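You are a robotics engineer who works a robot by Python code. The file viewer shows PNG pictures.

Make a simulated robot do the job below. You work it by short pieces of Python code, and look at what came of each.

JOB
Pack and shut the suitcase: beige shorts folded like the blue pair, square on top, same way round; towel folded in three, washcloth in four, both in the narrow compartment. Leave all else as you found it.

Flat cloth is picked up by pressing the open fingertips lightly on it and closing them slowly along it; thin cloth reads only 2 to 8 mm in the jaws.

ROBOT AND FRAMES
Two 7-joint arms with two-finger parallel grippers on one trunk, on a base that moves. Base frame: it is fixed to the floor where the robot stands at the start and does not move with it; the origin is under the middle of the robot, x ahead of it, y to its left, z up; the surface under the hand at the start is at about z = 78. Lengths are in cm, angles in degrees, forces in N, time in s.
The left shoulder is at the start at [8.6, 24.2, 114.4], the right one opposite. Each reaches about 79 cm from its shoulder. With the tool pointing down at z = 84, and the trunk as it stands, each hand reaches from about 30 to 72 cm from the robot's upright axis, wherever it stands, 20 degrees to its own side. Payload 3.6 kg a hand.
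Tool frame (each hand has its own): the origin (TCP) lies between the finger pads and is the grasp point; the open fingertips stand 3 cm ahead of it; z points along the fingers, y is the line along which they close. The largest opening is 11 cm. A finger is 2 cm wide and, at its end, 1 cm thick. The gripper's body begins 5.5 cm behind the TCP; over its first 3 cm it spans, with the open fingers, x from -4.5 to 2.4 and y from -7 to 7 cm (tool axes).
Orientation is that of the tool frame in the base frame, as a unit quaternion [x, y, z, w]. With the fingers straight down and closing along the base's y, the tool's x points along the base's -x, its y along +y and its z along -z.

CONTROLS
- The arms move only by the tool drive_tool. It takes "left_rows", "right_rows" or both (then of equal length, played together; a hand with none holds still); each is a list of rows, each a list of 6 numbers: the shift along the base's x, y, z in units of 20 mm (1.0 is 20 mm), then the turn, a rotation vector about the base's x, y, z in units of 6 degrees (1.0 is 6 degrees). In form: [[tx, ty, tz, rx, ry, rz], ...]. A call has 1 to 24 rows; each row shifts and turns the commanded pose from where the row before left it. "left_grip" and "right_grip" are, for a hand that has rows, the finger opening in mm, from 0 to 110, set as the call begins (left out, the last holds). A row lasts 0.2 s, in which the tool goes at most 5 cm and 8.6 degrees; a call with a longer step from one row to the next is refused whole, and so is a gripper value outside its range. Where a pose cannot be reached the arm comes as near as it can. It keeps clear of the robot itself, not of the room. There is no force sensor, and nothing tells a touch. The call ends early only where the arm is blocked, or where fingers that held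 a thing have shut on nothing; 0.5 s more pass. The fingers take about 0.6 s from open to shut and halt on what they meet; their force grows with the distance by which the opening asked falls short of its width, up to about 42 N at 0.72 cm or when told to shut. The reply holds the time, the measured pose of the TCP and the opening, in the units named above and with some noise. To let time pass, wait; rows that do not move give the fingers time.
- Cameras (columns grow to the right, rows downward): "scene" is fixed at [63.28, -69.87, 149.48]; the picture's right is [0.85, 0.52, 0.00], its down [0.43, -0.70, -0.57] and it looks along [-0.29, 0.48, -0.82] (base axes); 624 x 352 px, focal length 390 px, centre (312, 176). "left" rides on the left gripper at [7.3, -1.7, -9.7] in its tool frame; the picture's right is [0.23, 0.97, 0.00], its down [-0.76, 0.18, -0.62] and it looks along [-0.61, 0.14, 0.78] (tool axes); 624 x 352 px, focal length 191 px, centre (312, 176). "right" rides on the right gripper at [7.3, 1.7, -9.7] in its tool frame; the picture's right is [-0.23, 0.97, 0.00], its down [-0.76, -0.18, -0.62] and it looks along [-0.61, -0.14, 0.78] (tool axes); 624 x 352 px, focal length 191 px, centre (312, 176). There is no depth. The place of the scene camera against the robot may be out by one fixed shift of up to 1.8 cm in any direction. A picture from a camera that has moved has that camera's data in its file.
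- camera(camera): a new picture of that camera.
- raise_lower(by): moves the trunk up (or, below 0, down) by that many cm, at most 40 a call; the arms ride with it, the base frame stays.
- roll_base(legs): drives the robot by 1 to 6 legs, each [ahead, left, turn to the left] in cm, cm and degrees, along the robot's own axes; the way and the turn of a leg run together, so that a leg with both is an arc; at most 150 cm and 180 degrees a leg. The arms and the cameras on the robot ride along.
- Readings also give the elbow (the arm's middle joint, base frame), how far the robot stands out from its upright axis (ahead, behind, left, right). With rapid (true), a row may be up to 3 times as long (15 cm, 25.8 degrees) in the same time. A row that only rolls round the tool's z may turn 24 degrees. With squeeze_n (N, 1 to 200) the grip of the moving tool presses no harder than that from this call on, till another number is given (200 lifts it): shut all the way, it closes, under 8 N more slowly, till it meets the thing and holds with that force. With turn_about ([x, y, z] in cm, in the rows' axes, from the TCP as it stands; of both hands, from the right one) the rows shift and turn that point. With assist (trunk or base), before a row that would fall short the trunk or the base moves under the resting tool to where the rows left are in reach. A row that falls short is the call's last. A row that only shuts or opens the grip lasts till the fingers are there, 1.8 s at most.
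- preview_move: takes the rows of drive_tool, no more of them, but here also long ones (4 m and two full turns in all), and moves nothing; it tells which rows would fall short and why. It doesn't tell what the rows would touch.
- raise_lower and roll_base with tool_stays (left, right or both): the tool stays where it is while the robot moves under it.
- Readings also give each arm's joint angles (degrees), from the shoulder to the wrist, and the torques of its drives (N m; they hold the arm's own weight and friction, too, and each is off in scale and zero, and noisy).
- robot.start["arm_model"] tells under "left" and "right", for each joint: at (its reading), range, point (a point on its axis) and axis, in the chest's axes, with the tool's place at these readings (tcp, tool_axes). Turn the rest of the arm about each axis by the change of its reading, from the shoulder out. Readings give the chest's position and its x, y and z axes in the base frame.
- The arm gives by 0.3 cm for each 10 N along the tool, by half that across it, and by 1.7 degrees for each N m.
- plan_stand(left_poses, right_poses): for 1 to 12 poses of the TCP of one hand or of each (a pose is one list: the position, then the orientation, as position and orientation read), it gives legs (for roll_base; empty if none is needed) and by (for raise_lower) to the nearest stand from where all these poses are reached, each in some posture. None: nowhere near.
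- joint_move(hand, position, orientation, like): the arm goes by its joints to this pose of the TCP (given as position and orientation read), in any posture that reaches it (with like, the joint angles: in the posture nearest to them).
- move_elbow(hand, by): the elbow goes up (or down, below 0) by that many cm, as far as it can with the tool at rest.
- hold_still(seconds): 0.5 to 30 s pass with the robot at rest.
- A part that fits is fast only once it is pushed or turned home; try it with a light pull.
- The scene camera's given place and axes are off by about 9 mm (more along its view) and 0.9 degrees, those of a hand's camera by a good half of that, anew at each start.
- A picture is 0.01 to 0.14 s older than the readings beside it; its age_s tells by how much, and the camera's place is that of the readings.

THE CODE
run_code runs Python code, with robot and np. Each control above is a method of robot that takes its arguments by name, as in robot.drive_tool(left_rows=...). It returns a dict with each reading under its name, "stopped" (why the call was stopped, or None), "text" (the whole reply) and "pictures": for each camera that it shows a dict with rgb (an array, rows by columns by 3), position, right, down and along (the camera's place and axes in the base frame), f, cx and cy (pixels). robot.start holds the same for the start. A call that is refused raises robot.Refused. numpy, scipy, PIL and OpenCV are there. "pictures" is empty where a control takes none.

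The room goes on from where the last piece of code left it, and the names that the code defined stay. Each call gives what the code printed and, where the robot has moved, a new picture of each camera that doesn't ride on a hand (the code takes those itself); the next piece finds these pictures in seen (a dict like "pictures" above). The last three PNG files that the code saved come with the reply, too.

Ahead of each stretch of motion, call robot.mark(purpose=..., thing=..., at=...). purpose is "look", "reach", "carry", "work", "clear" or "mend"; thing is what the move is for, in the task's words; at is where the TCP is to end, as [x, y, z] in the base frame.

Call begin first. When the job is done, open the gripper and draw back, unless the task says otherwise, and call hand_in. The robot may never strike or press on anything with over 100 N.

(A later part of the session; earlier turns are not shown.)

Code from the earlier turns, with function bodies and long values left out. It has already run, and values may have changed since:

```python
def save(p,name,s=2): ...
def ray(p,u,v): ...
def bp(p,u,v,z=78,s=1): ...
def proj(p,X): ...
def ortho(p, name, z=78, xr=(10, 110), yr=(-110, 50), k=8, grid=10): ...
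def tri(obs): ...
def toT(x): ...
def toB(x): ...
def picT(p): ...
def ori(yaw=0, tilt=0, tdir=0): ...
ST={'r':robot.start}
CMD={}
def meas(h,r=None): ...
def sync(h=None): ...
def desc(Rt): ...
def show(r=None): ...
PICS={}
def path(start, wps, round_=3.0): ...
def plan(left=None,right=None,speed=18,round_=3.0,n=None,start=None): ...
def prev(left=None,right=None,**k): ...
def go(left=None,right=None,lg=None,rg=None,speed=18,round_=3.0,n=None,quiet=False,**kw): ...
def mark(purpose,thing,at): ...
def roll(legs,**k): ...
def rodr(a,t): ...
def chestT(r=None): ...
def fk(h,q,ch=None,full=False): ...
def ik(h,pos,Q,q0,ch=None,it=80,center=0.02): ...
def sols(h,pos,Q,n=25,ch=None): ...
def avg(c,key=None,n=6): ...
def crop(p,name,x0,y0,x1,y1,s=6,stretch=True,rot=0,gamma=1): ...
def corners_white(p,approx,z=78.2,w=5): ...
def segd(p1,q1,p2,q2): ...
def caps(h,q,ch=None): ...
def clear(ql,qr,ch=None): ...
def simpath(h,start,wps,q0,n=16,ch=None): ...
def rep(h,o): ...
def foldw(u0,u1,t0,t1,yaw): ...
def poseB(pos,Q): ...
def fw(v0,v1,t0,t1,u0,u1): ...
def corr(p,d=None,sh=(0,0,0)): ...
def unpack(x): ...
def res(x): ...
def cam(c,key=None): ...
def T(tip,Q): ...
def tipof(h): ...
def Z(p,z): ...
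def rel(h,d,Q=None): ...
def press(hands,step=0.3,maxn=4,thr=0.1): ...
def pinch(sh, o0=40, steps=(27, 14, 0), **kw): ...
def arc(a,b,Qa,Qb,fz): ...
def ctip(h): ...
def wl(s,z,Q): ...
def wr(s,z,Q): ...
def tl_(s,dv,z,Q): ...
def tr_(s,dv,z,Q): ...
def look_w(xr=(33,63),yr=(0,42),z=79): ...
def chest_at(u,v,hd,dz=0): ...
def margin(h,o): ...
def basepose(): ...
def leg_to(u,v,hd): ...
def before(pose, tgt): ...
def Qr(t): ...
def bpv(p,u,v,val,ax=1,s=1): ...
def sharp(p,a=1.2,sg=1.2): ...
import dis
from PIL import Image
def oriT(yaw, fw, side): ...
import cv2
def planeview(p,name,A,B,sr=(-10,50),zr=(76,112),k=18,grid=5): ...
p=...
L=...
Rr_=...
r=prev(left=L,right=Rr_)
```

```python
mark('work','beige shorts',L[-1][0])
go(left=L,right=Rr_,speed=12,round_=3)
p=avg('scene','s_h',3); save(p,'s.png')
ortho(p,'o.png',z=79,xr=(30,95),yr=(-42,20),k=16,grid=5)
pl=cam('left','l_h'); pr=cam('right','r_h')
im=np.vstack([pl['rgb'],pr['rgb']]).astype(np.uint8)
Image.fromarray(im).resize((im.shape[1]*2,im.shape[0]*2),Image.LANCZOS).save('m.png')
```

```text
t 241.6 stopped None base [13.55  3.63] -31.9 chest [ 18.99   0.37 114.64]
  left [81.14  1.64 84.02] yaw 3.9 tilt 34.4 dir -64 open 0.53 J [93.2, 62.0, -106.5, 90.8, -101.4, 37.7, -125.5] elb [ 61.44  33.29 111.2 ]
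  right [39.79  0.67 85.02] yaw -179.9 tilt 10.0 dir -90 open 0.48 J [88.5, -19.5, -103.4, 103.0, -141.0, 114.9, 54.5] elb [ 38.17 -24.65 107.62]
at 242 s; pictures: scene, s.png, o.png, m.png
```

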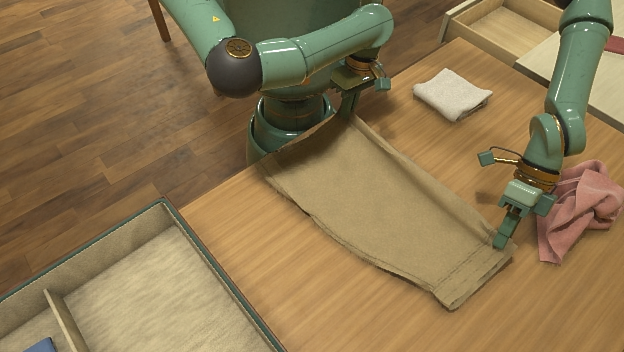

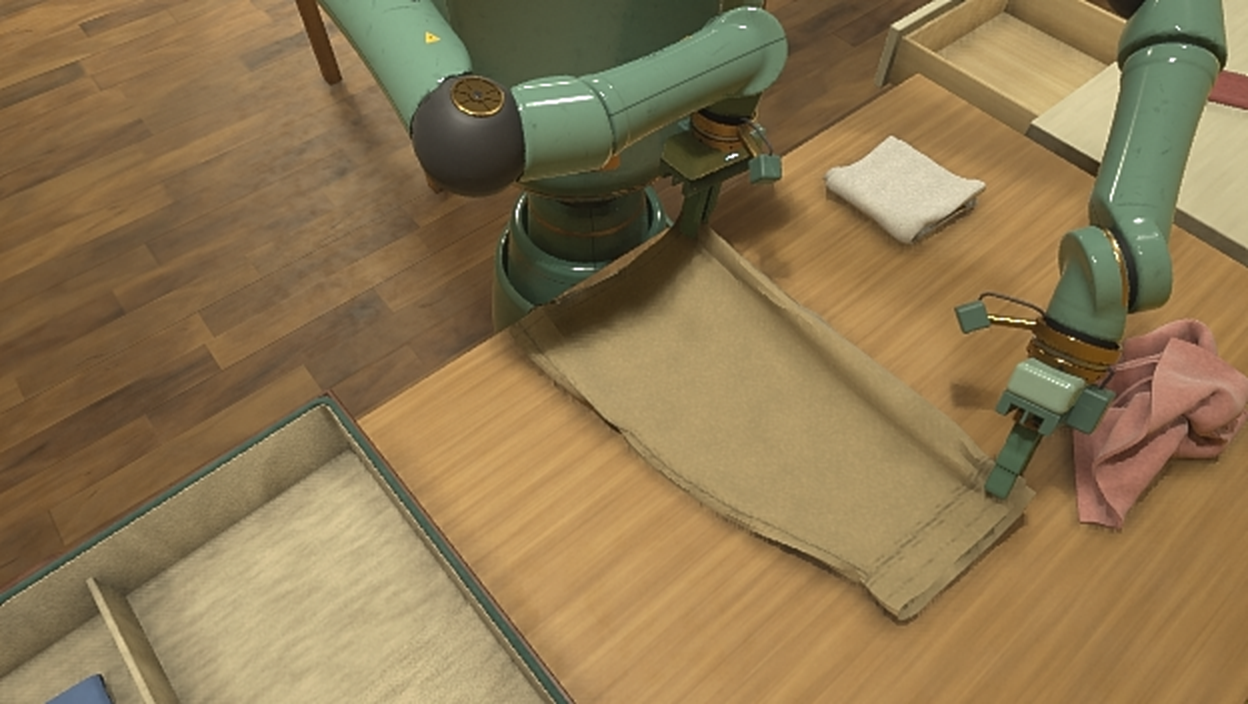

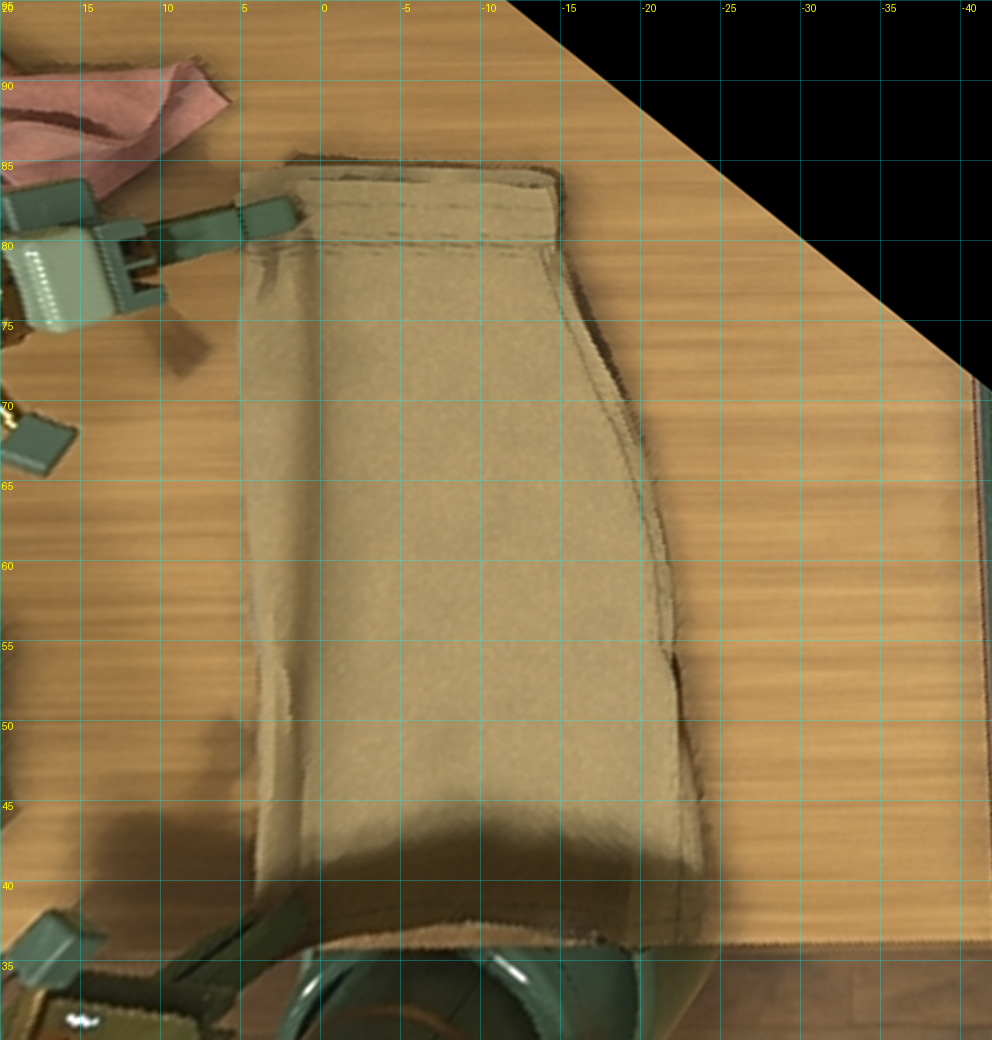

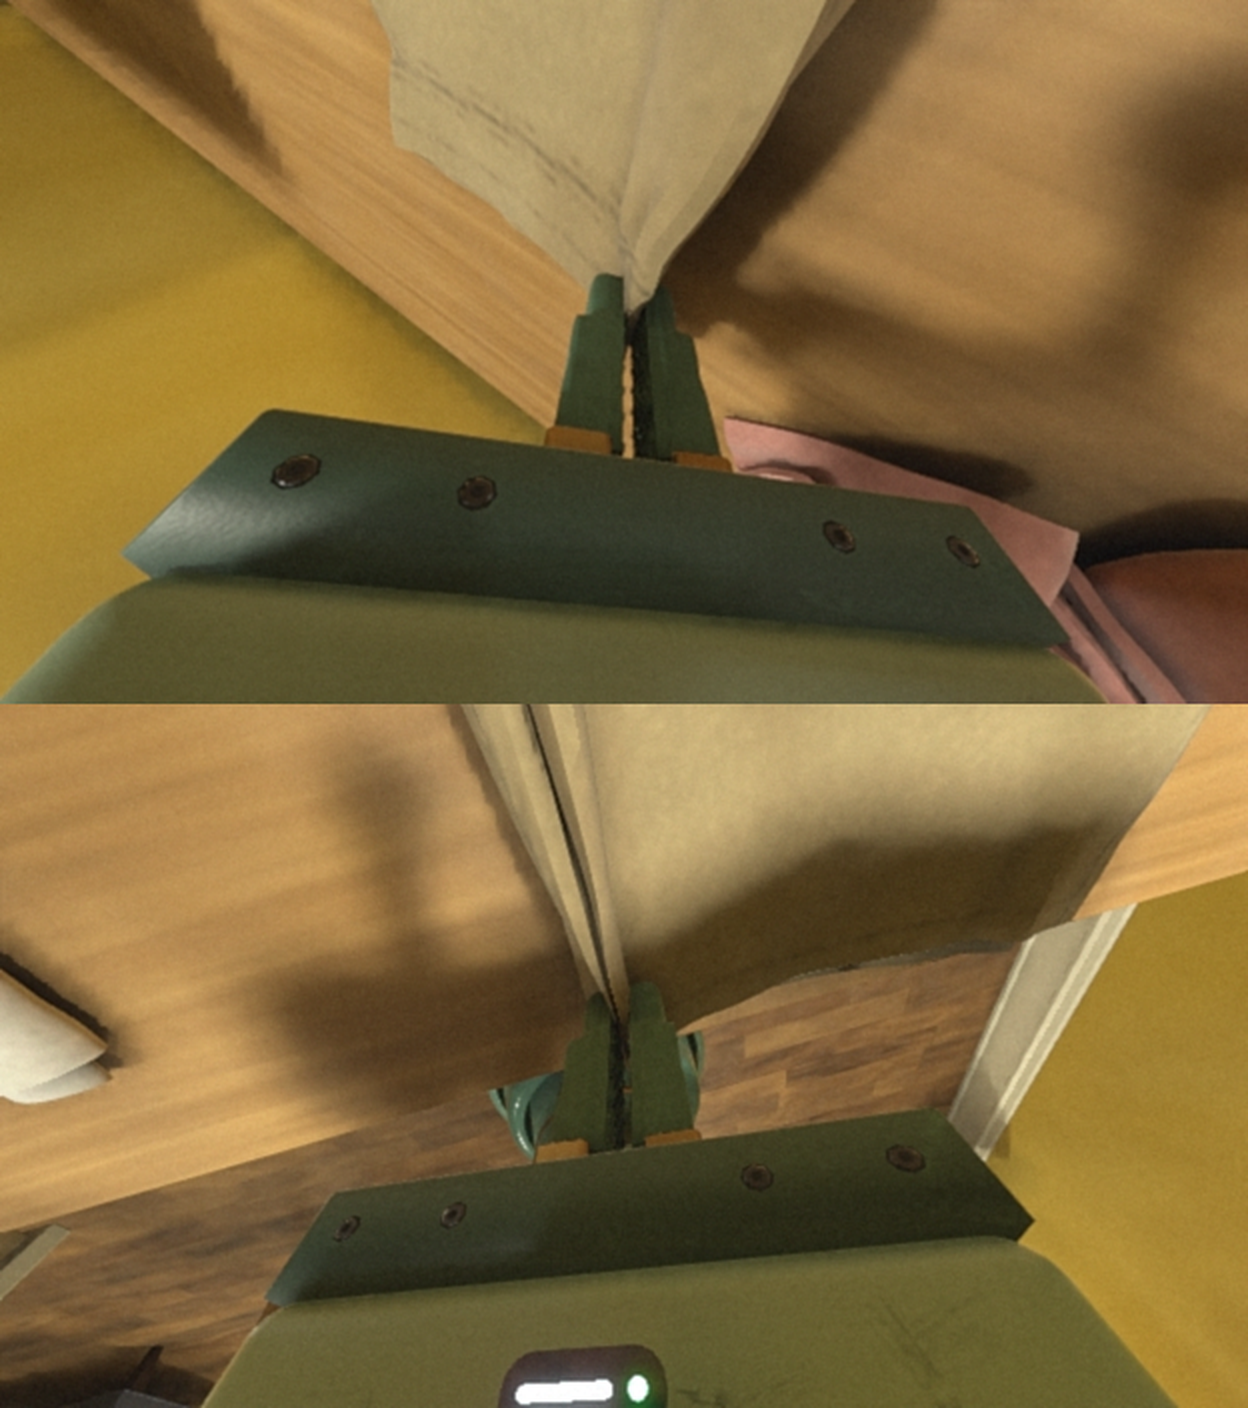

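```python
QL=oriT(0,14,32); QR=oriT(180,0,10)
go(left=[T([81.8,0.8,80.4],QL)],right=[T([40.1,1.0,80.2],QR)],n=2,quiet=True)
mark('clear','beige shorts',T([79,6,88],QL)[0])
go(left=rel('left',[0,0.2,0.2]),right=rel('right',[0,0.4,0.1]),lg=45,rg=60,n=2,quiet=True)
L=[T([81,4.5,83.5],oriT(0,14,30)),T([78,6,91],oriT(0,10,15))]
Rr_=[T([40.5,3.2,83],oriT(180,0,6)),T([42,2,92],oriT(180,0,0))]
r=prev(left=L,right=Rr_)
if 'every row' in r['text']:
    go(left=L,right=Rr_,speed=16)
p=avg('scene','s_i',3); save(p,'s.png')
ortho(p,'o.png',z=79,xr=(30,95),yr=(-42,20),k=16,grid=5)
pl=cam('left','l_i'); pr=cam('right','r_i')
im=np.vstack([pl['rgb'],pr['rgb']]).astype(np.uint8)
Image.fromarray(im).resize((im.shape[1]*2,im.shape[0]*2),Image.LANCZOS).save('m.png')
```

```text
every row is in reach
t 245.9 stopped None base [13.55  3.64] -31.9 chest [ 18.95   0.42 114.75]
  left [77.48  6.8  93.9 ] yaw 1.5 tilt 17.9 dir -55 open 4.53 J [111.9, 68.6, -108.3, 103.6, -112.6, 75.3, -132.5] elb [ 59.84  36.43 116.21]
  right [41.89  2.17 95.1 ] yaw -179.9 tilt 0.1 dir -80 open 6.0 J [94.6, -16.7, -87.3, 104.8, -134.4, 118.1, 49.3] elb [ 38.59 -26.42 111.5 ]
at 246 s; pictures: scene, s.png, o.png, m.png
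```

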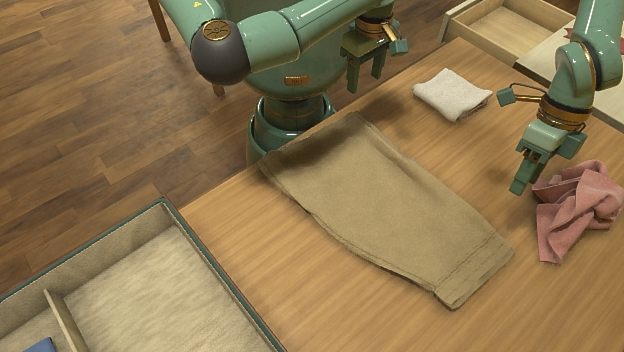

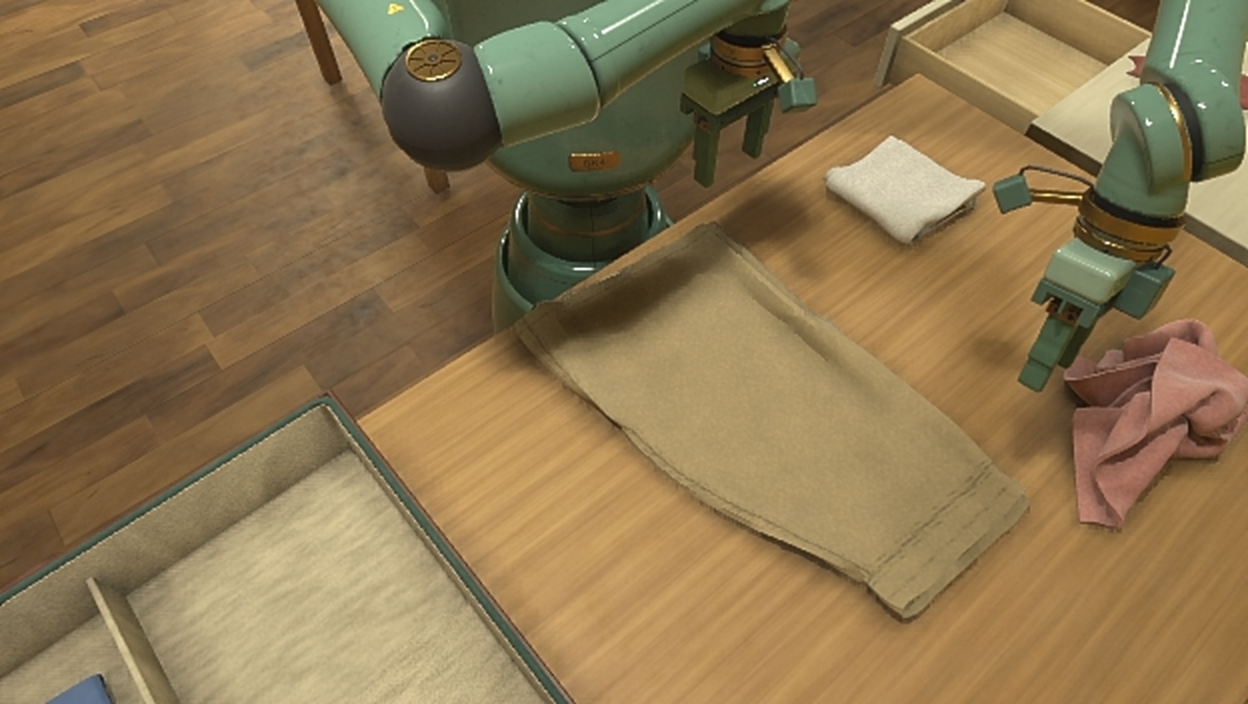

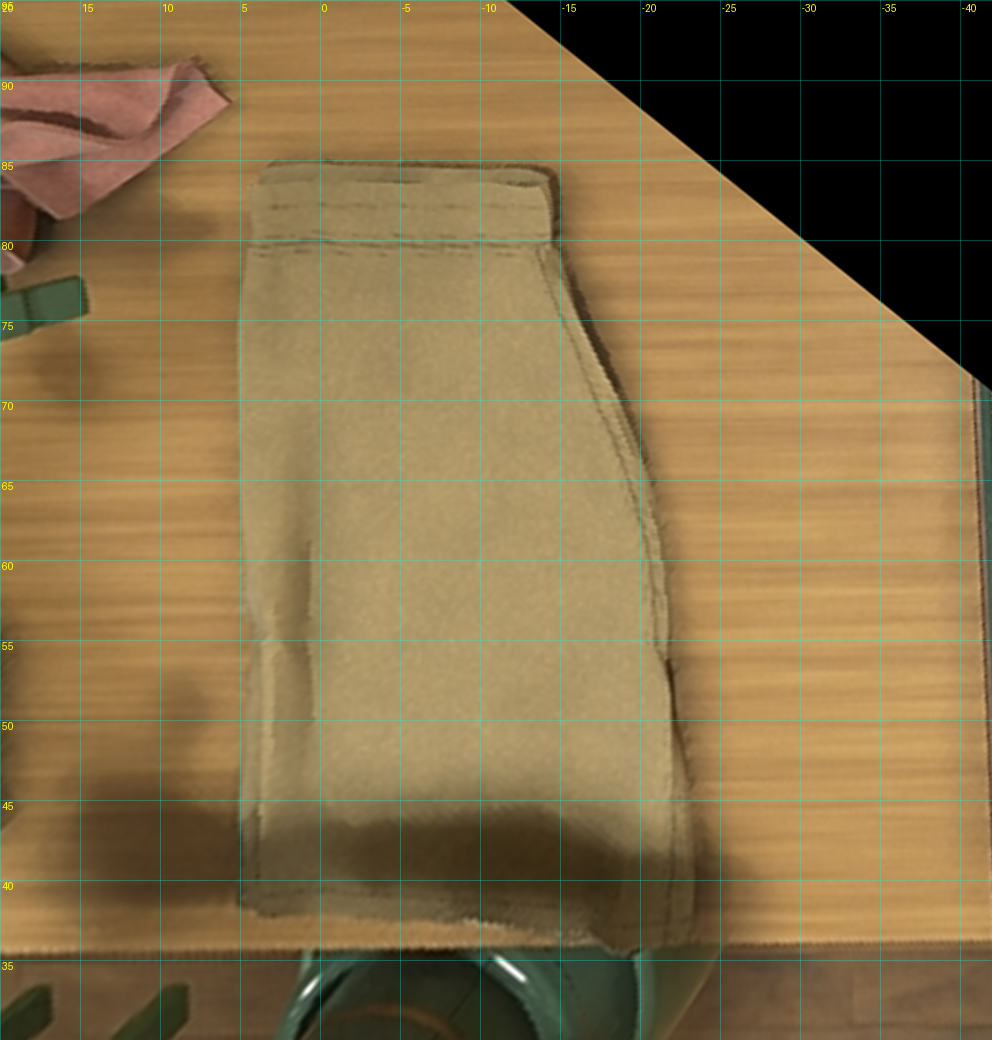

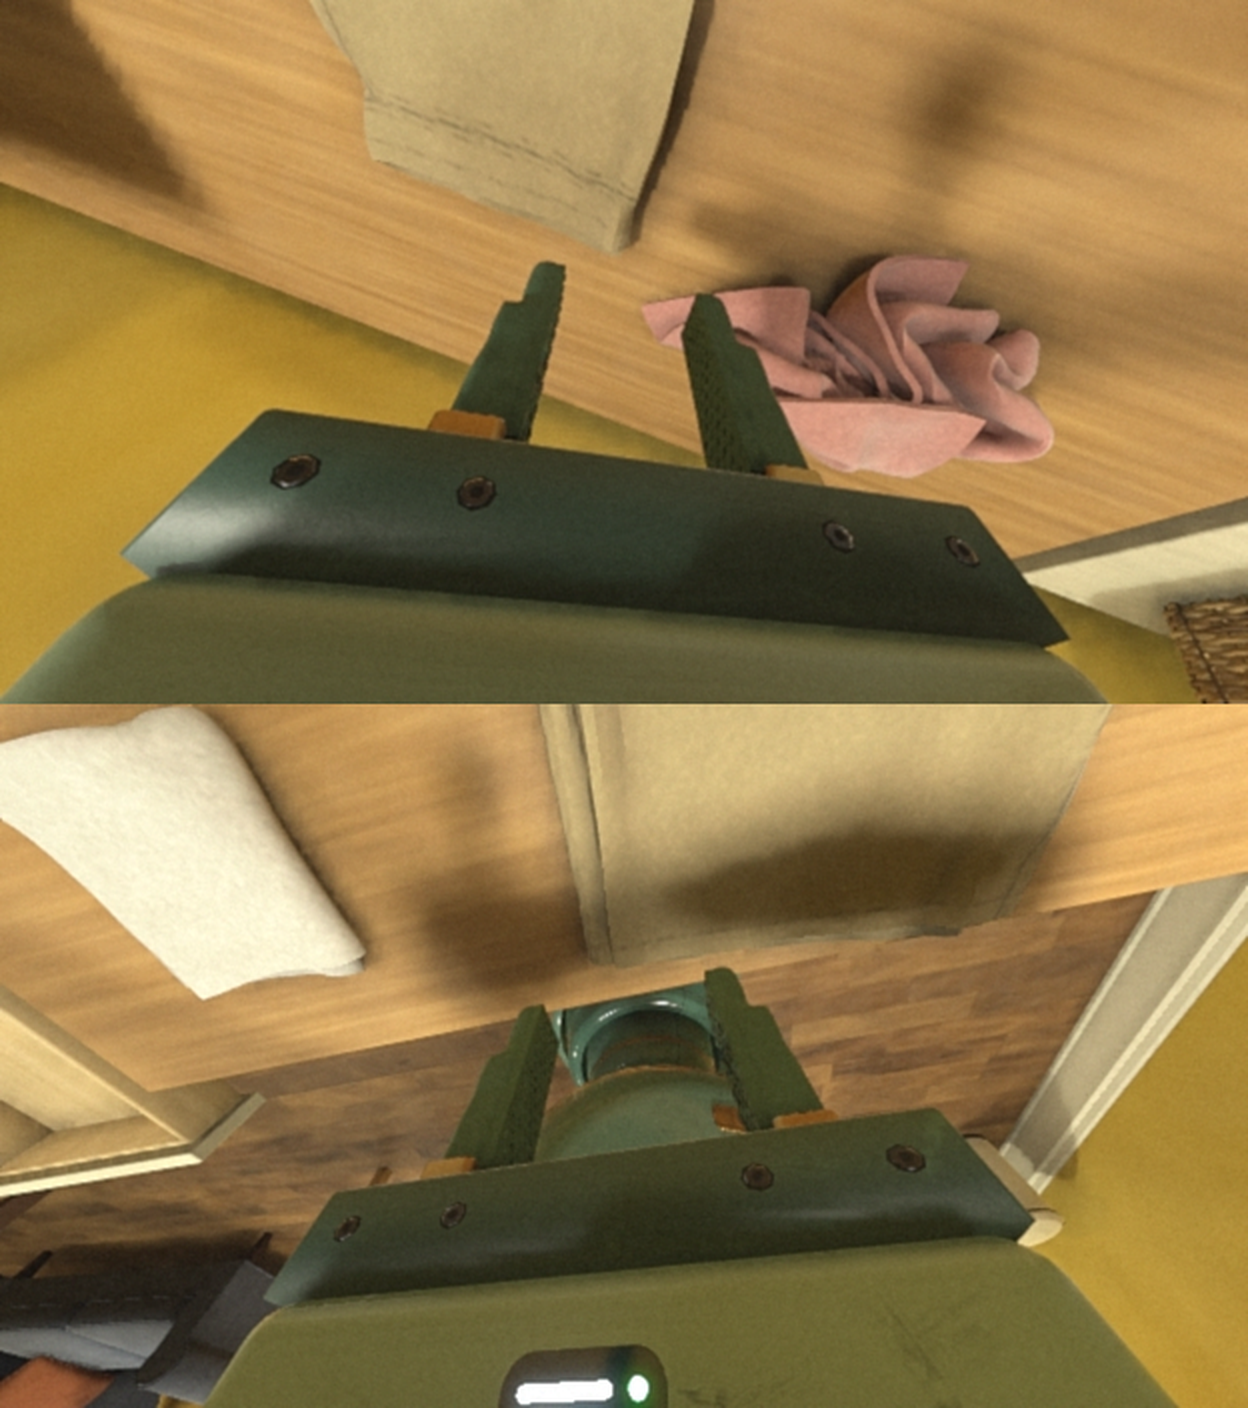

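```python
for k,v in PICS.items():
    try: print(k, np.round(v['position'],0), np.round(v['along'],2))
    except Exception as e: print(k,type(v))
```

```text
s0_scene [ 84. -46. 148.] [-0.44  0.36 -0.82]
s0_left [ 34.   7. 110.] [ 0.52  0.33 -0.79]
s0_right [ 32. -27. 112.] [ 0.62  0.07 -0.78]
a_left [ 40. -21. 110.] [ 0.6   0.14 -0.79]
a_right [ 27. -52. 112.] [ 0.6  -0.14 -0.79]
b_left [ 54. -16. 112.] [ 0.54  0.14 -0.83]
b_right [ 55. -65. 122.] [-0.13 -0.53 -0.84]
b_scene [ 84. -46. 148.] [-0.44  0.36 -0.82]
c_left [ 54.  21. 112.] [ 0.54  0.14 -0.83]
c_right [ 55. -29. 122.] [-0.13 -0.53 -0.84]
d_left [71. 31. 98.] [-0.68 -0.09 -0.73]
d_right [ 69.   5. 103.] [-0.66  0.17 -0.73]
e_left [55. 30. 98.] [-0.59 -0.1  -0.8 ]
e_right [52. 11. 92.] [-0.57  0.17 -0.81]
f_left [ 50.  35. 104.] [-0.4  -0.11 -0.91]
f_right [ 48.   6. 105.] [-0.37  0.16 -0.92]
f_scene [ 84. -46. 148.] [-0.44  0.36 -0.82]
e_scene [ 84. -46. 148.] [-0.44  0.36 -0.82]
g_right [ 50.   2. 101.] [-0.13  0.09 -0.99]
g_scene [ 84. -46. 148.] [-0.44  0.36 -0.82]
h_left [ 49.  59. 115.] [-0.61 -0.13 -0.78]
h_scene [ 84. -46. 148.] [-0.44  0.36 -0.82]
wash_right [ 51.  47. 102.] [-0.18 -0.74 -0.65]
wash_scene [ 84. -46. 148.] [-0.44  0.36 -0.82]
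i_right [ 72. -31. 112.] [-0.21  0.13 -0.97]
i_left [ 72.  -6. 111.] [-0.23 -0.14 -0.96]
j_left [ 89. -14.  93.] [-0.49 -0.38 -0.78]
k_scene [ 84. -46. 148.] [-0.44  0.36 -0.82]
k_left [ 84. -27.  90.] [-0.51  0.35 -0.79]
k_right [ 68. -35. 108.] [-0.27  0.13 -0.95]
k2_scene [ 84. -46. 148.] [-0.44  0.36 -0.82]
m_right [ 68. -35. 108.] [-0.26  0.13 -0.96]
m_left [ 81. -10. 109.] [-0.32 -0.03 -0.95]
m_scene [ 84. -46. 148.] [-0.44  0.36 -0.82]
n_right [ 50. -18. 120.] [ 0.2   0.48 -0.85]
n_left [ 61.  -2. 149.] [-0.24  0.04 -0.97]
n_scene [ 84. -46. 148.] [-0.44  0.36 -0.82]
p_right [ 72. -21. 114.] [-0.11 -0.37 -0.92]
p_left [ 71.   9. 116.] [-0.22 -0.14 -0.97]
p_scene [ 84. -46. 148.] [-0.44  0.36 -0.82]
q_scene [ 84. -46. 148.] [-0.44  0.36 -0.82]
q_left [ 73.  -9. 102.] [ 0.75  0.17 -0.64]
q_right [ 49.  -9. 102.] [-0.49  0.11 -0.86]
s_a [ 84. -46. 148.] [-0.44  0.36 -0.82]
l_a [ 73.  -9. 102.] [ 0.75  0.17 -0.64]
r_a [ 49.  -9. 102.] [-0.49  0.11 -0.86]
l_b [74. -9. 88.] [ 0.75  0.16 -0.64]
r_b [ 48. -10.  92.] [-0.49  0.12 -0.86]
r_c [ 48. -10.  92.] [-0.49  0.12 -0.86]
s_c [ 84. -46. 148.] [-0.44  0.36 -0.82]
r_d [ 48. -10.  94.] [-0.49  0.11 -0.86]
s_e [ 84. -46. 148.] [-0.44  0.36 -0.82]
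l_e [ 70. -21. 114.] [ 0.88  0.16 -0.44]
r_e [ 49. -24. 119.] [-0.61  0.11 -0.79]
s_f [ 84. -46. 148.] [-0.44  0.36 -0.82]
s_g [ 84. -46. 148.] [-0.44  0.36 -0.82]
l_g [ 70. -21. 115.] [ 0.9   0.16 -0.41]
r_g [ 47. -24. 121.] [-0.6   0.11 -0.79]
s_h [ 84. -46. 148.] [-0.44  0.36 -0.82]
l_h [72.  4. 91.] [ 0.78 -0.21 -0.59]
r_h [47.  1. 95.] [-0.6 -0.  -0.8]
s_i [ 84. -46. 148.] [-0.44  0.36 -0.82]
l_i [ 69.   7. 102.] [ 0.73 -0.04 -0.68]
r_i [ 49.   1. 105.] [-0.6   0.13 -0.79]
at 246 s; pictures: none, as the robot has not moved
```

```python
p=PICS['b_right']; save(p,'a.png')
ortho(p,'o.png',z=80,xr=(34,80),yr=(-108,-60),k=22,grid=5)
p=PICS['a_right']; ortho(p,'o2.png',z=80,xr=(34,80),yr=(-108,-60),k=22,grid=5)
```

```text
at 246 s; pictures: a.png, o.png, o2.png
```

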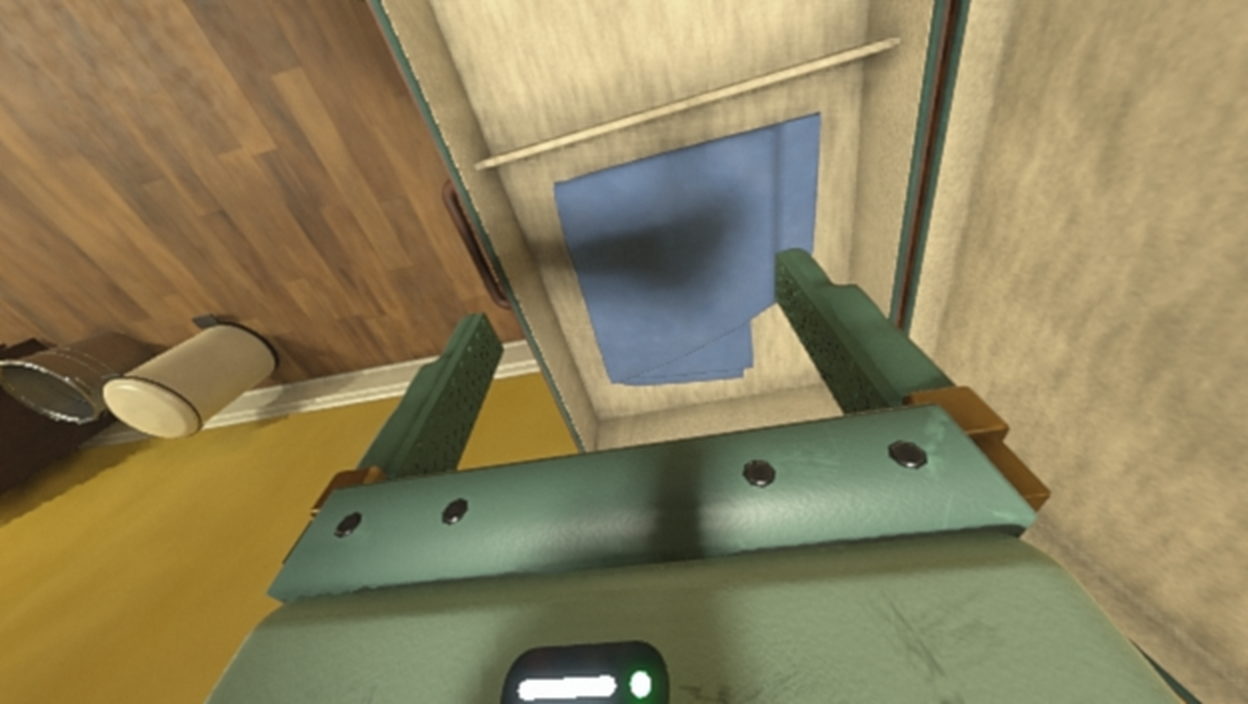

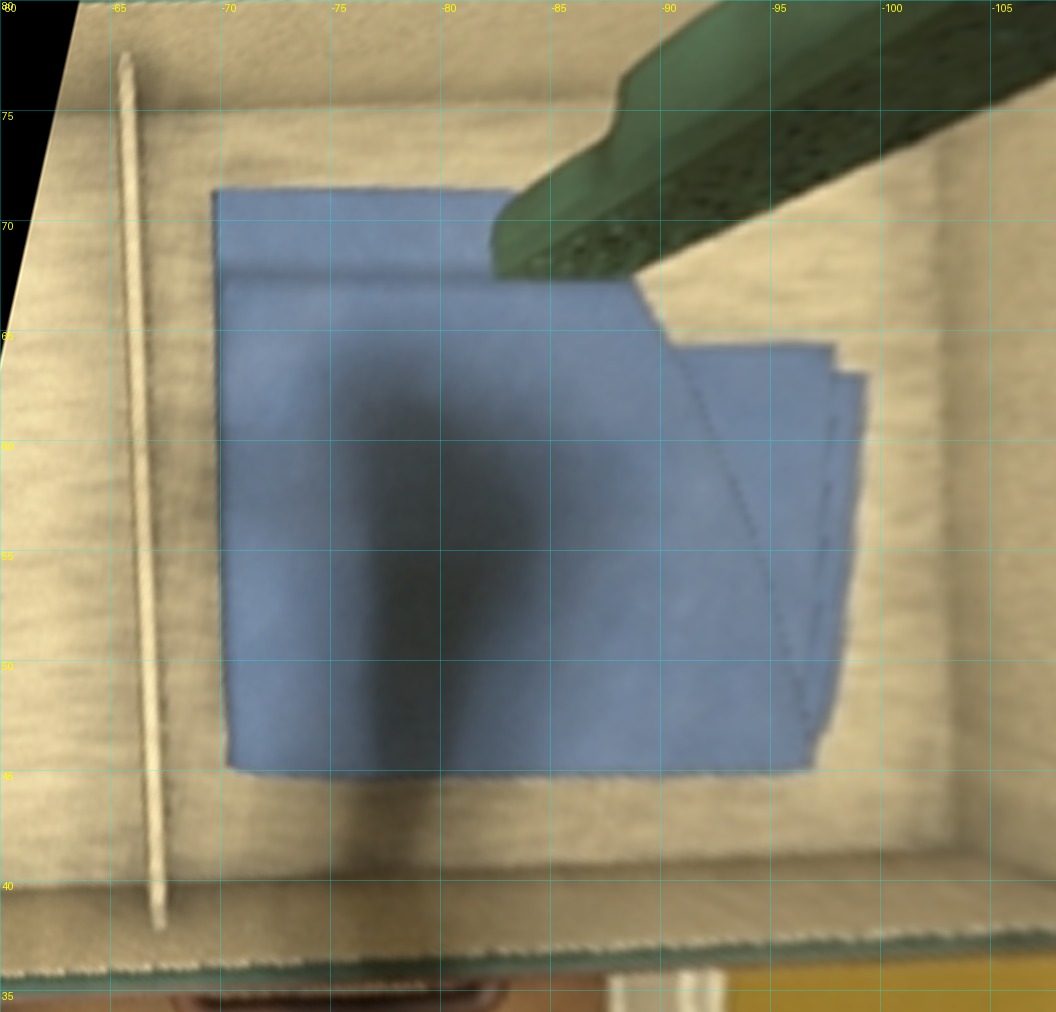

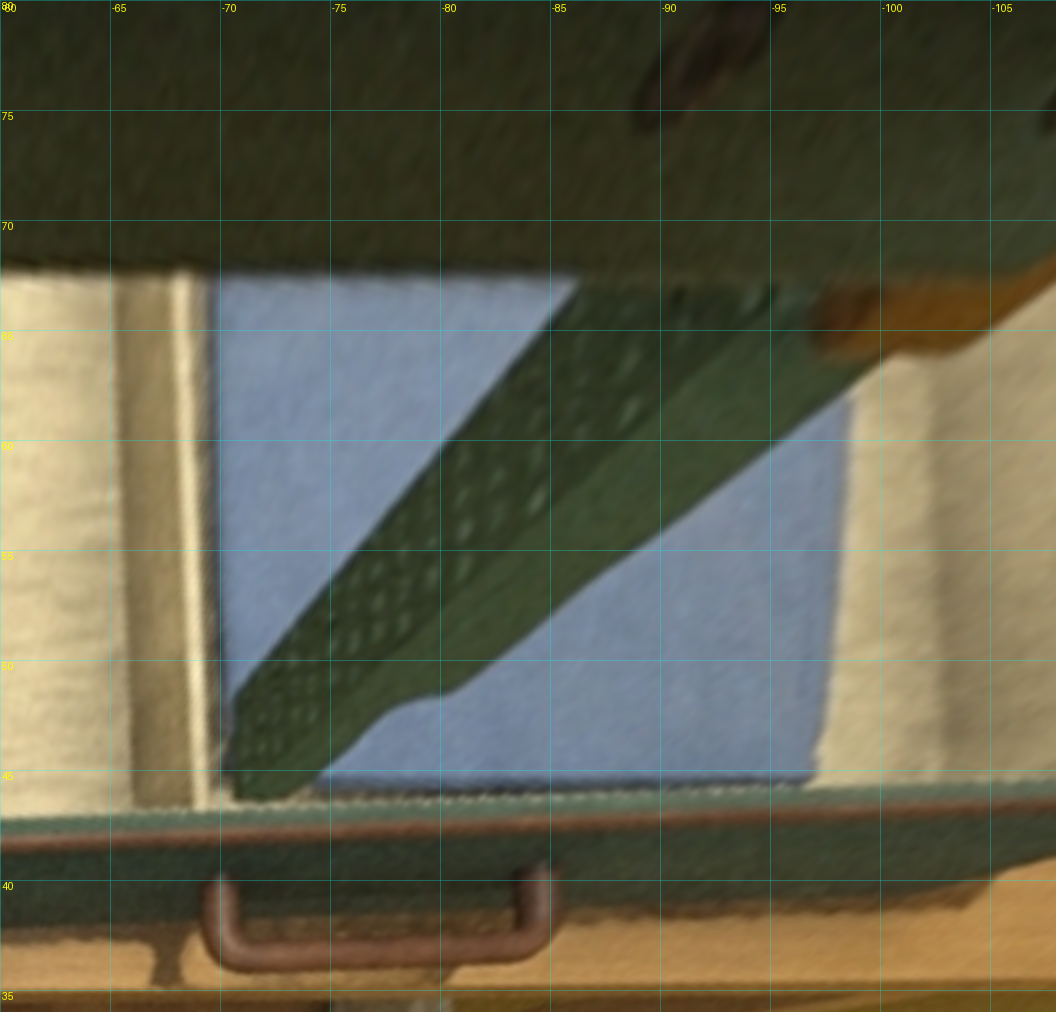

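```python
p=PICS['b_right']
for uv in [(520,342),(400,362),(120,440),(10,468)]:
    print('skirting',bp(p,uv[0],uv[1],0,2))
for uv in [(240,330),(275,355),(205,320)]:
    print('bin',bp(p,uv[0],uv[1],0,2))
save(PICS['a_right'],'a.png'); save(PICS['c_right'],'b.png')
ortho(PICS['b_right'],'o.png',z=0,xr=(-120,80),yr=(-260,-60),k=5,grid=20)
```

```text
skirting [  -2.75 -130.74    0.  ]
skirting [ -53.07 -130.08   -0.  ]
skirting [-208.37 -144.55    0.  ]
skirting [-284.41 -150.24    0.  ]
bin [-105.68 -104.48    0.  ]
bin [-100.5  -117.14    0.  ]
bin [-115.54  -98.08    0.  ]
at 246 s; pictures: a.png, b.png, o.png
```

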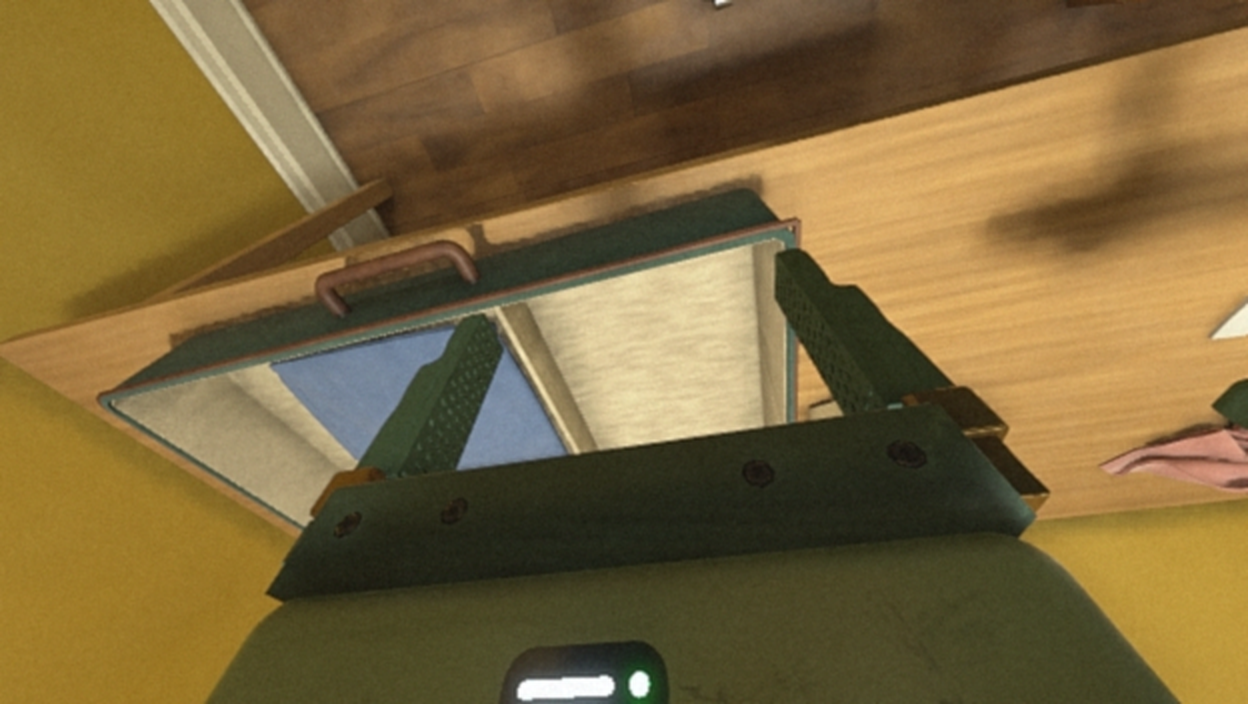

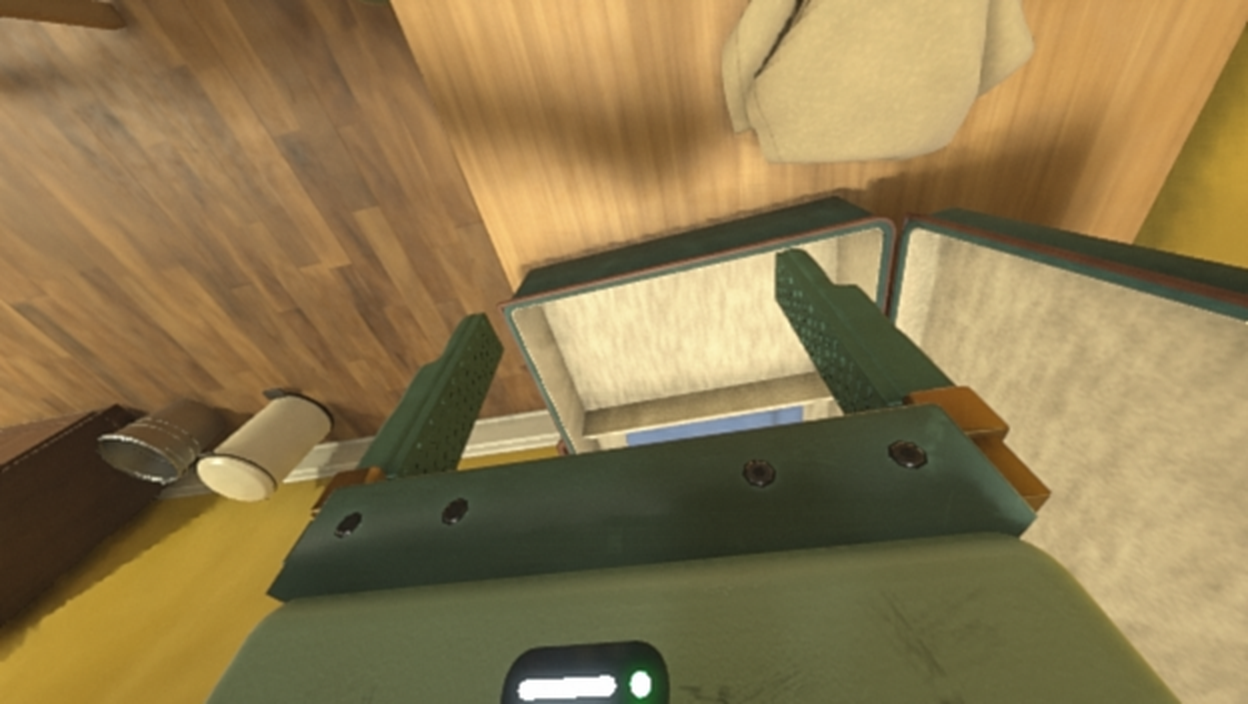

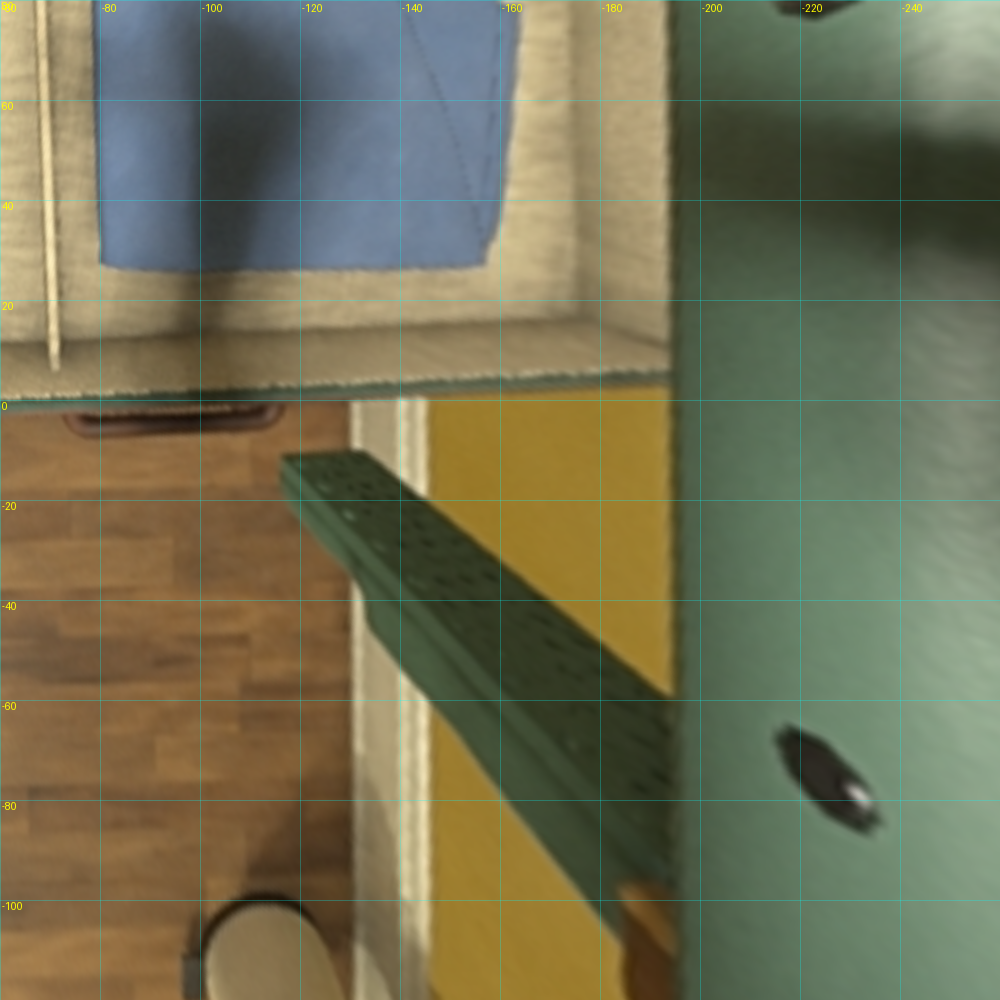

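```python
dis.dis(simpath) if False else None
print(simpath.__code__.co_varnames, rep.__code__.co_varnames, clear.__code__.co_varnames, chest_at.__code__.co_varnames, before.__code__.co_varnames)
print([k for k in ST['r'].keys()])
QV=ori(90)
L=[T([72,6,92],ori(25,8,0)),T([60,1,90],ori(80)),T([57.1,0,84],QV)]
Rr_=[T([47,-14,92],ori(140)),T([55,-19,90],ori(100)),T([57.1,-18.3,84],QV)]
r=prev(left=L,right=Rr_)
ql=np.array(ST['r']['left_joints']) if 'left_joints' in ST['r'] else None
print(ql)
```

```text
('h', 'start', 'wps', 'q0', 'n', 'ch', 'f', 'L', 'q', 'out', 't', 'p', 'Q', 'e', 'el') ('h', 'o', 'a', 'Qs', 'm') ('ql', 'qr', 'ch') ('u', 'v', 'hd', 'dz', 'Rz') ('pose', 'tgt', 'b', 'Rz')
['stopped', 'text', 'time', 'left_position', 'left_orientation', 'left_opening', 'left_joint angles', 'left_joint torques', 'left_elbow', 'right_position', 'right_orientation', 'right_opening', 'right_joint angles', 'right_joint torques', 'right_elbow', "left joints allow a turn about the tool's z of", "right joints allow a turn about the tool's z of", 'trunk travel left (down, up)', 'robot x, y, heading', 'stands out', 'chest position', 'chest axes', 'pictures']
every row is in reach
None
at 246 s; pictures: scene
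```

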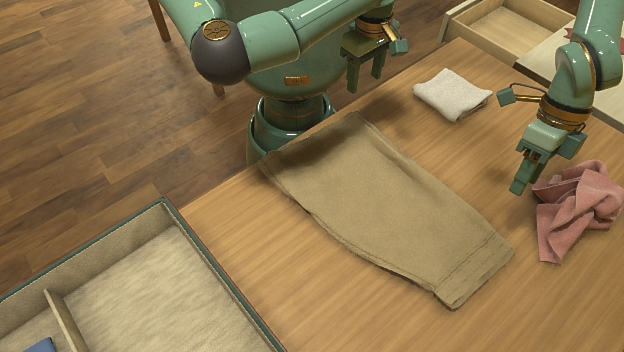

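```python
ql=np.array(ST['r']['left_joint angles']); qr=np.array(ST['r']['right_joint angles'])
print(ST['r']['trunk travel left (down, up)'], ST['r']['stands out'])
ol=simpath('left',CMD['left'],L,ql); orr=simpath('right',CMD['right'],Rr_,qr)
print(type(ol),len(ol),ol[-1])
print(rep('left',ol)); print(rep('right',orr))
dis.dis(before)
```

```text
[-26.0, 50.3] [56.0, 30.0, 59.0, 31.0]
<class 'list'> 16 (array([ 100.26,   50.21, -107.14,  126.76, -127.86,   91.  ,   -7.26]), np.float64(1.9289331907568072e-14), array([ 63.8 ,  27.18, 113.37]))
   left maxerr 0.00 margin [59. 73. 40. 17. 36. 63. 37.] q0 [ 101.   69.  -94.  103. -117.   80. -135.] q1 [ 100.   50. -107.  127. -128.   91.   -7.]
None
   right maxerr 0.00 margin [49.  5. 38. 35. 56. 76. 62.] q0 [ 120.  -18. -101.  105. -100.   83.   63.] q1 [ 103.    1. -109.   79. -108.   85.  110.]
None
 10           RESUME                   0

 12           LOAD_GLOBAL              1 (basepose + NULL)
              CALL                     0
              STORE_FAST               2 (b)
              LOAD_GLOBAL              2 (R)
              LOAD_ATTR                5 (from_euler + NULL|self)
              LOAD_CONST               1 ('z')
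              LOAD_FAST                2 (b)
              LOAD_CONST               2 (2)
              BINARY_SUBSCR
              LOAD_FAST                1 (tgt)
              LOAD_CONST               2 (2)
              BINARY_SUBSCR
              BINARY_OP               10 (-)
              LOAD_CONST               3 (True)
              LOAD_CONST               4 (('degrees',))
              CALL_KW                  3
              STORE_FAST               3 (Rz)

 13           LOAD_FAST                3 (Rz)
              LOAD_ATTR                7 (apply + NULL|self)
              LOAD_GLOBAL              8 (np)
              LOAD_ATTR               11 (array + NULL|self)
              LOAD_FAST                0 (pose)
              LOAD_CONST               5 (0)
              BINARY_SUBSCR
              CALL                     1
              LOAD_FAST                1 (tgt)
              LOAD_CONST               5 (0)
              BINARY_SUBSCR
              LOAD_FAST                1 (tgt)
              LOAD_CONST               6 (1)
              BINARY_SUBSCR
              LOAD_CONST               5 (0)
              BUILD_LIST               3
              BINARY_OP               10 (-)
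              CALL                     1
              LOAD_FAST                2 (b)
              LOAD_CONST               5 (0)
              BINARY_SUBSCR
              LOAD_FAST                2 (b)
              LOAD_CONST               6 (1)
              BINARY_SUBSCR
              LOAD_CONST               5 (0)
              BUILD_LIST               3
              BINARY_OP                0 (+)
              LOAD_FAST_LOAD_FAST     48 (Rz, pose)
              LOAD_CONST               6 (1)
              BINARY_SUBSCR
              BINARY_OP                5 (*)
              BUILD_TUPLE              2
              RETURN_VALUE
at 246 s; pictures: none, as the robot has not moved
```

```python
ql1=ol[-1][0]; qr1=orr[-1][0]
def laypath(v):
    return [T([71.5,v,108],ori(90,18,0)),T([72.3,v,104.5],ori(90,18,0)),T([60,v,93],ori(90,18,0)),T([49,v,82.5],ori(90,14,0))]
for tgt,dz in [((13,-66,0),0),((13,-66,-5),0),((11,-68,0),0),((13,-62,-10),0),((13,-70,0),0),((13,-66,0),6)]:
    print('==',tgt,dz)
    ch=chest_at(*tgt,dz)
    for h,v0,v1,q in [('left',0,-74.7,ql1),('right',-18.3,-93,qr1)]:
        top=T([64,v1,113],ori(90,15,0))
        pre=before(top,tgt)
        o1=simpath(h,T([57.1,v0,79],QV),[T([57.1,v0,100],QV),pre],q,ch=chest_at(*basepose(),dz))
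        o2=simpath(h,top,laypath(v1),o1[-1][0],ch=ch)
        rep(h,o1); rep(h,o2)
        print('     pre',pre[0],'elbow v min',min(x[2][1] for x in o2), 'elbow z min',min(x[2][2] for x in o2))
```

```text
== (13, -66, 0) 0
   left maxerr 0.00 margin [ 33.  16.  38.  14.  30.  58. 121.] q0 [  93.   49. -109.  124. -134.   86.   -5.] q1 [ 137.   -7. -102.   68.  -96.  103.  -51.]
   left maxerr 0.00 margin [ 33.  10.  28.  39.  43.  61. 116.] q0 [ 137.   -7. -102.   68.  -96.  103.  -51.] q1 [ 113.  -13. -119.  105. -121.   75.   11.]
     pre [ 51.64 -30.22 115.9 ] elbow v min -51.4490098322495 elbow z min 119.4747907786575
   right maxerr 0.00 margin [35. 23. 37. 39. 48. 48. 60.] q0 [  96.   -0. -110.   76. -113.   82.  112.] q1 [ 135.   53.  -98.  103. -116.  116.  102.]
   right maxerr 0.00 margin [35. 71. 48.  1.  5. 48. 41.] q0 [ 135.   53.  -98.  103. -116.  116.  102.] q1 [  58.   72.  -71.  143. -159.   98.  131.]
     pre [ 42.   -45.77 115.9 ] elbow v min -118.96291917666692 elbow z min 106.80915486055432
== (13, -66, -5) 0
   left maxerr 0.00 margin [ 32.  23.  38.  14.  30.  58. 125.] q0 [  93.   49. -109.  124. -134.   86.   -5.] q1 [ 138.    0. -103.   75.  -97.  103.  -47.]
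   left maxerr 0.00 margin [ 32.  14.  27.  34.  41.  61. 122.] q0 [ 138.    0. -103.   75.  -97.  103.  -47.] q1 [ 113.   -9. -120.  110. -123.   75.   15.]
     pre [ 54.45 -26.77 115.9 ] elbow v min -52.38575355378568 elbow z min 119.78346400023709
   right maxerr 0.00 margin [36. 23. 37. 45. 51. 53. 60.] q0 [  96.   -0. -110.   76. -113.   82.  112.] q1 [ 134.   45.  -99.   98. -112.  111.  102.]
   right maxerr 0.00 margin [36. 62. 46.  5.  7. 53. 42.] q0 [ 134.   45.  -99.   98. -112.  111.  102.] q1 [  69.   65.  -81.  139. -157.   99.  130.]
     pre [ 46.2  -43.11 115.9 ] elbow v min -118.84395522190292 elbow z min 106.44228447934456
== (11, -68, 0) 0
   left maxerr 0.00 margin [ 34.  19.  38.  14.  30.  58. 118.] q0 [  93.   49. -109.  124. -134.   86.   -5.] q1 [ 136.   -4. -103.   67.  -97.  103.  -54.]
   left maxerr 0.00 margin [ 34.  14.  28.  37.  42.  61. 112.] q0 [ 136.   -4. -103.   67.  -97.  103.  -54.] q1 [ 112.   -9. -119.  107. -122.   74.    8.]
     pre [ 54.4  -29.58 115.9 ] elbow v min -51.552446568608985 elbow z min 119.27311002592492
   right maxerr 0.00 margin [35. 23. 37. 44. 50. 51. 60.] q0 [  96.   -0. -110.   76. -113.   82.  112.] q1 [ 135.   48. -100.   99. -114.  113.  103.]
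   right maxerr 0.00 margin [35. 66. 46.  5.  6. 51. 39.] q0 [ 135.   48. -100.   99. -114.  113.  103.] q1 [  67.   66.  -79.  139. -158.  100.  133.]
     pre [ 44.75 -45.13 115.9 ] elbow v min -119.56316555994078 elbow z min 106.46319218727552
== (13, -62, -10) 0
   left maxerr 0.00 margin [ 32.  23.  38.  14.  30.  58. 128.] q0 [  93.   49. -109.  124. -134.   86.   -5.] q1 [ 138.   -0. -104.   73.  -98.  104.  -44.]
   left maxerr 0.00 margin [ 32.  13.  27.  38.  44.  60. 124.] q0 [ 138.   -0. -104.   73.  -98.  104.  -44.] q1 [ 113.  -10. -120.  106. -120.   76.   16.]
     pre [ 55.46 -26.81 115.9 ] elbow v min -52.5654389871155 elbow z min 119.55383614702636
   right maxerr 0.00 margin [37. 23. 37. 50. 51. 55. 60.] q0 [  96.   -0. -110.   76. -113.   82.  112.] q1 [ 133.   41. -100.   92. -110.  109.   95.]
   right maxerr 0.00 margin [37. 58. 45. 10. 12. 55. 49.] q0 [ 133.   41. -100.   92. -110.  109.   95.] q1 [  72.   64.  -82.  134. -152.   94.  123.]
     pre [ 48.66 -43.8  115.9 ] elbow v min -116.2273089612126 elbow z min 107.13006325366322
== (13, -70, 0) 0
   left maxerr 0.00 margin [ 32.  24.  38.  14.  30.  58. 122.] q0 [  93.   49. -109.  124. -134.   86.   -5.] q1 [ 138.    1. -102.   77.  -97.  102.  -50.]
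   left maxerr 0.00 margin [ 32.  16.  27.  31.  39.  62. 119.] q0 [ 138.    1. -102.   77.  -97.  102.  -50.] q1 [ 113.   -7. -120.  113. -125.   75.   13.]
     pre [ 53.75 -26.82 115.9 ] elbow v min -51.98827973872053 elbow z min 119.84199231297123
   right maxerr 0.00 margin [35. 23. 37. 40. 51. 50. 60.] q0 [  96.   -0. -110.   76. -113.   82.  112.] q1 [ 135.   47.  -98.  104. -113.  114.  108.]
   right maxerr 0.00 margin [35. 66. 47.  1.  2. 50. 35.] q0 [ 135.   47.  -98.  104. -113.  114.  108.] q1 [  67.   63.  -82.  143. -162.  104.  137.]
     pre [ 44.1  -42.38 115.9 ] elbow v min -120.75118663079391 elbow z min 105.75676792144287
== (13, -66, 0) 6
   left maxerr 0.00 margin [ 38.  18.  37.  14.  25.  64. 130.] q0 [  84.   46. -110.  117. -139.   80.   -3.] q1 [ 132.   -5. -104.   75.  -99.   95.  -42.]
   left maxerr 0.00 margin [ 38.   8.  23.  44.  35.  69. 124.] q0 [ 132.   -5. -104.   75.  -99.   95.  -42.] q1 [ 103.  -15. -124.  100. -129.   74.   12.]
     pre [ 51.64 -30.22 115.9 ] elbow v min -52.074572973163214 elbow z min 120.27115001254441
   right maxerr 0.00 margin [44. 21. 35. 34. 44. 53. 56.] q0 [  88.   -2. -112.   69. -116.   78.  110.] q1 [ 126.   56.  -95.  110. -120.  111.  108.]
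   right maxerr 1.55 margin [45. 73. 50.  8.  0. 53. 39.] q0 [ 125.   56.  -95.  110. -120.  111.  108.] q1 [  47.   68.  -71.  136. -164.   91.  133.]
     pre [ 42.   -45.77 115.9 ] elbow v min -118.16070126980688 elbow z min 109.71092145235896
at 246 s; pictures: none, as the robot has not moved
```

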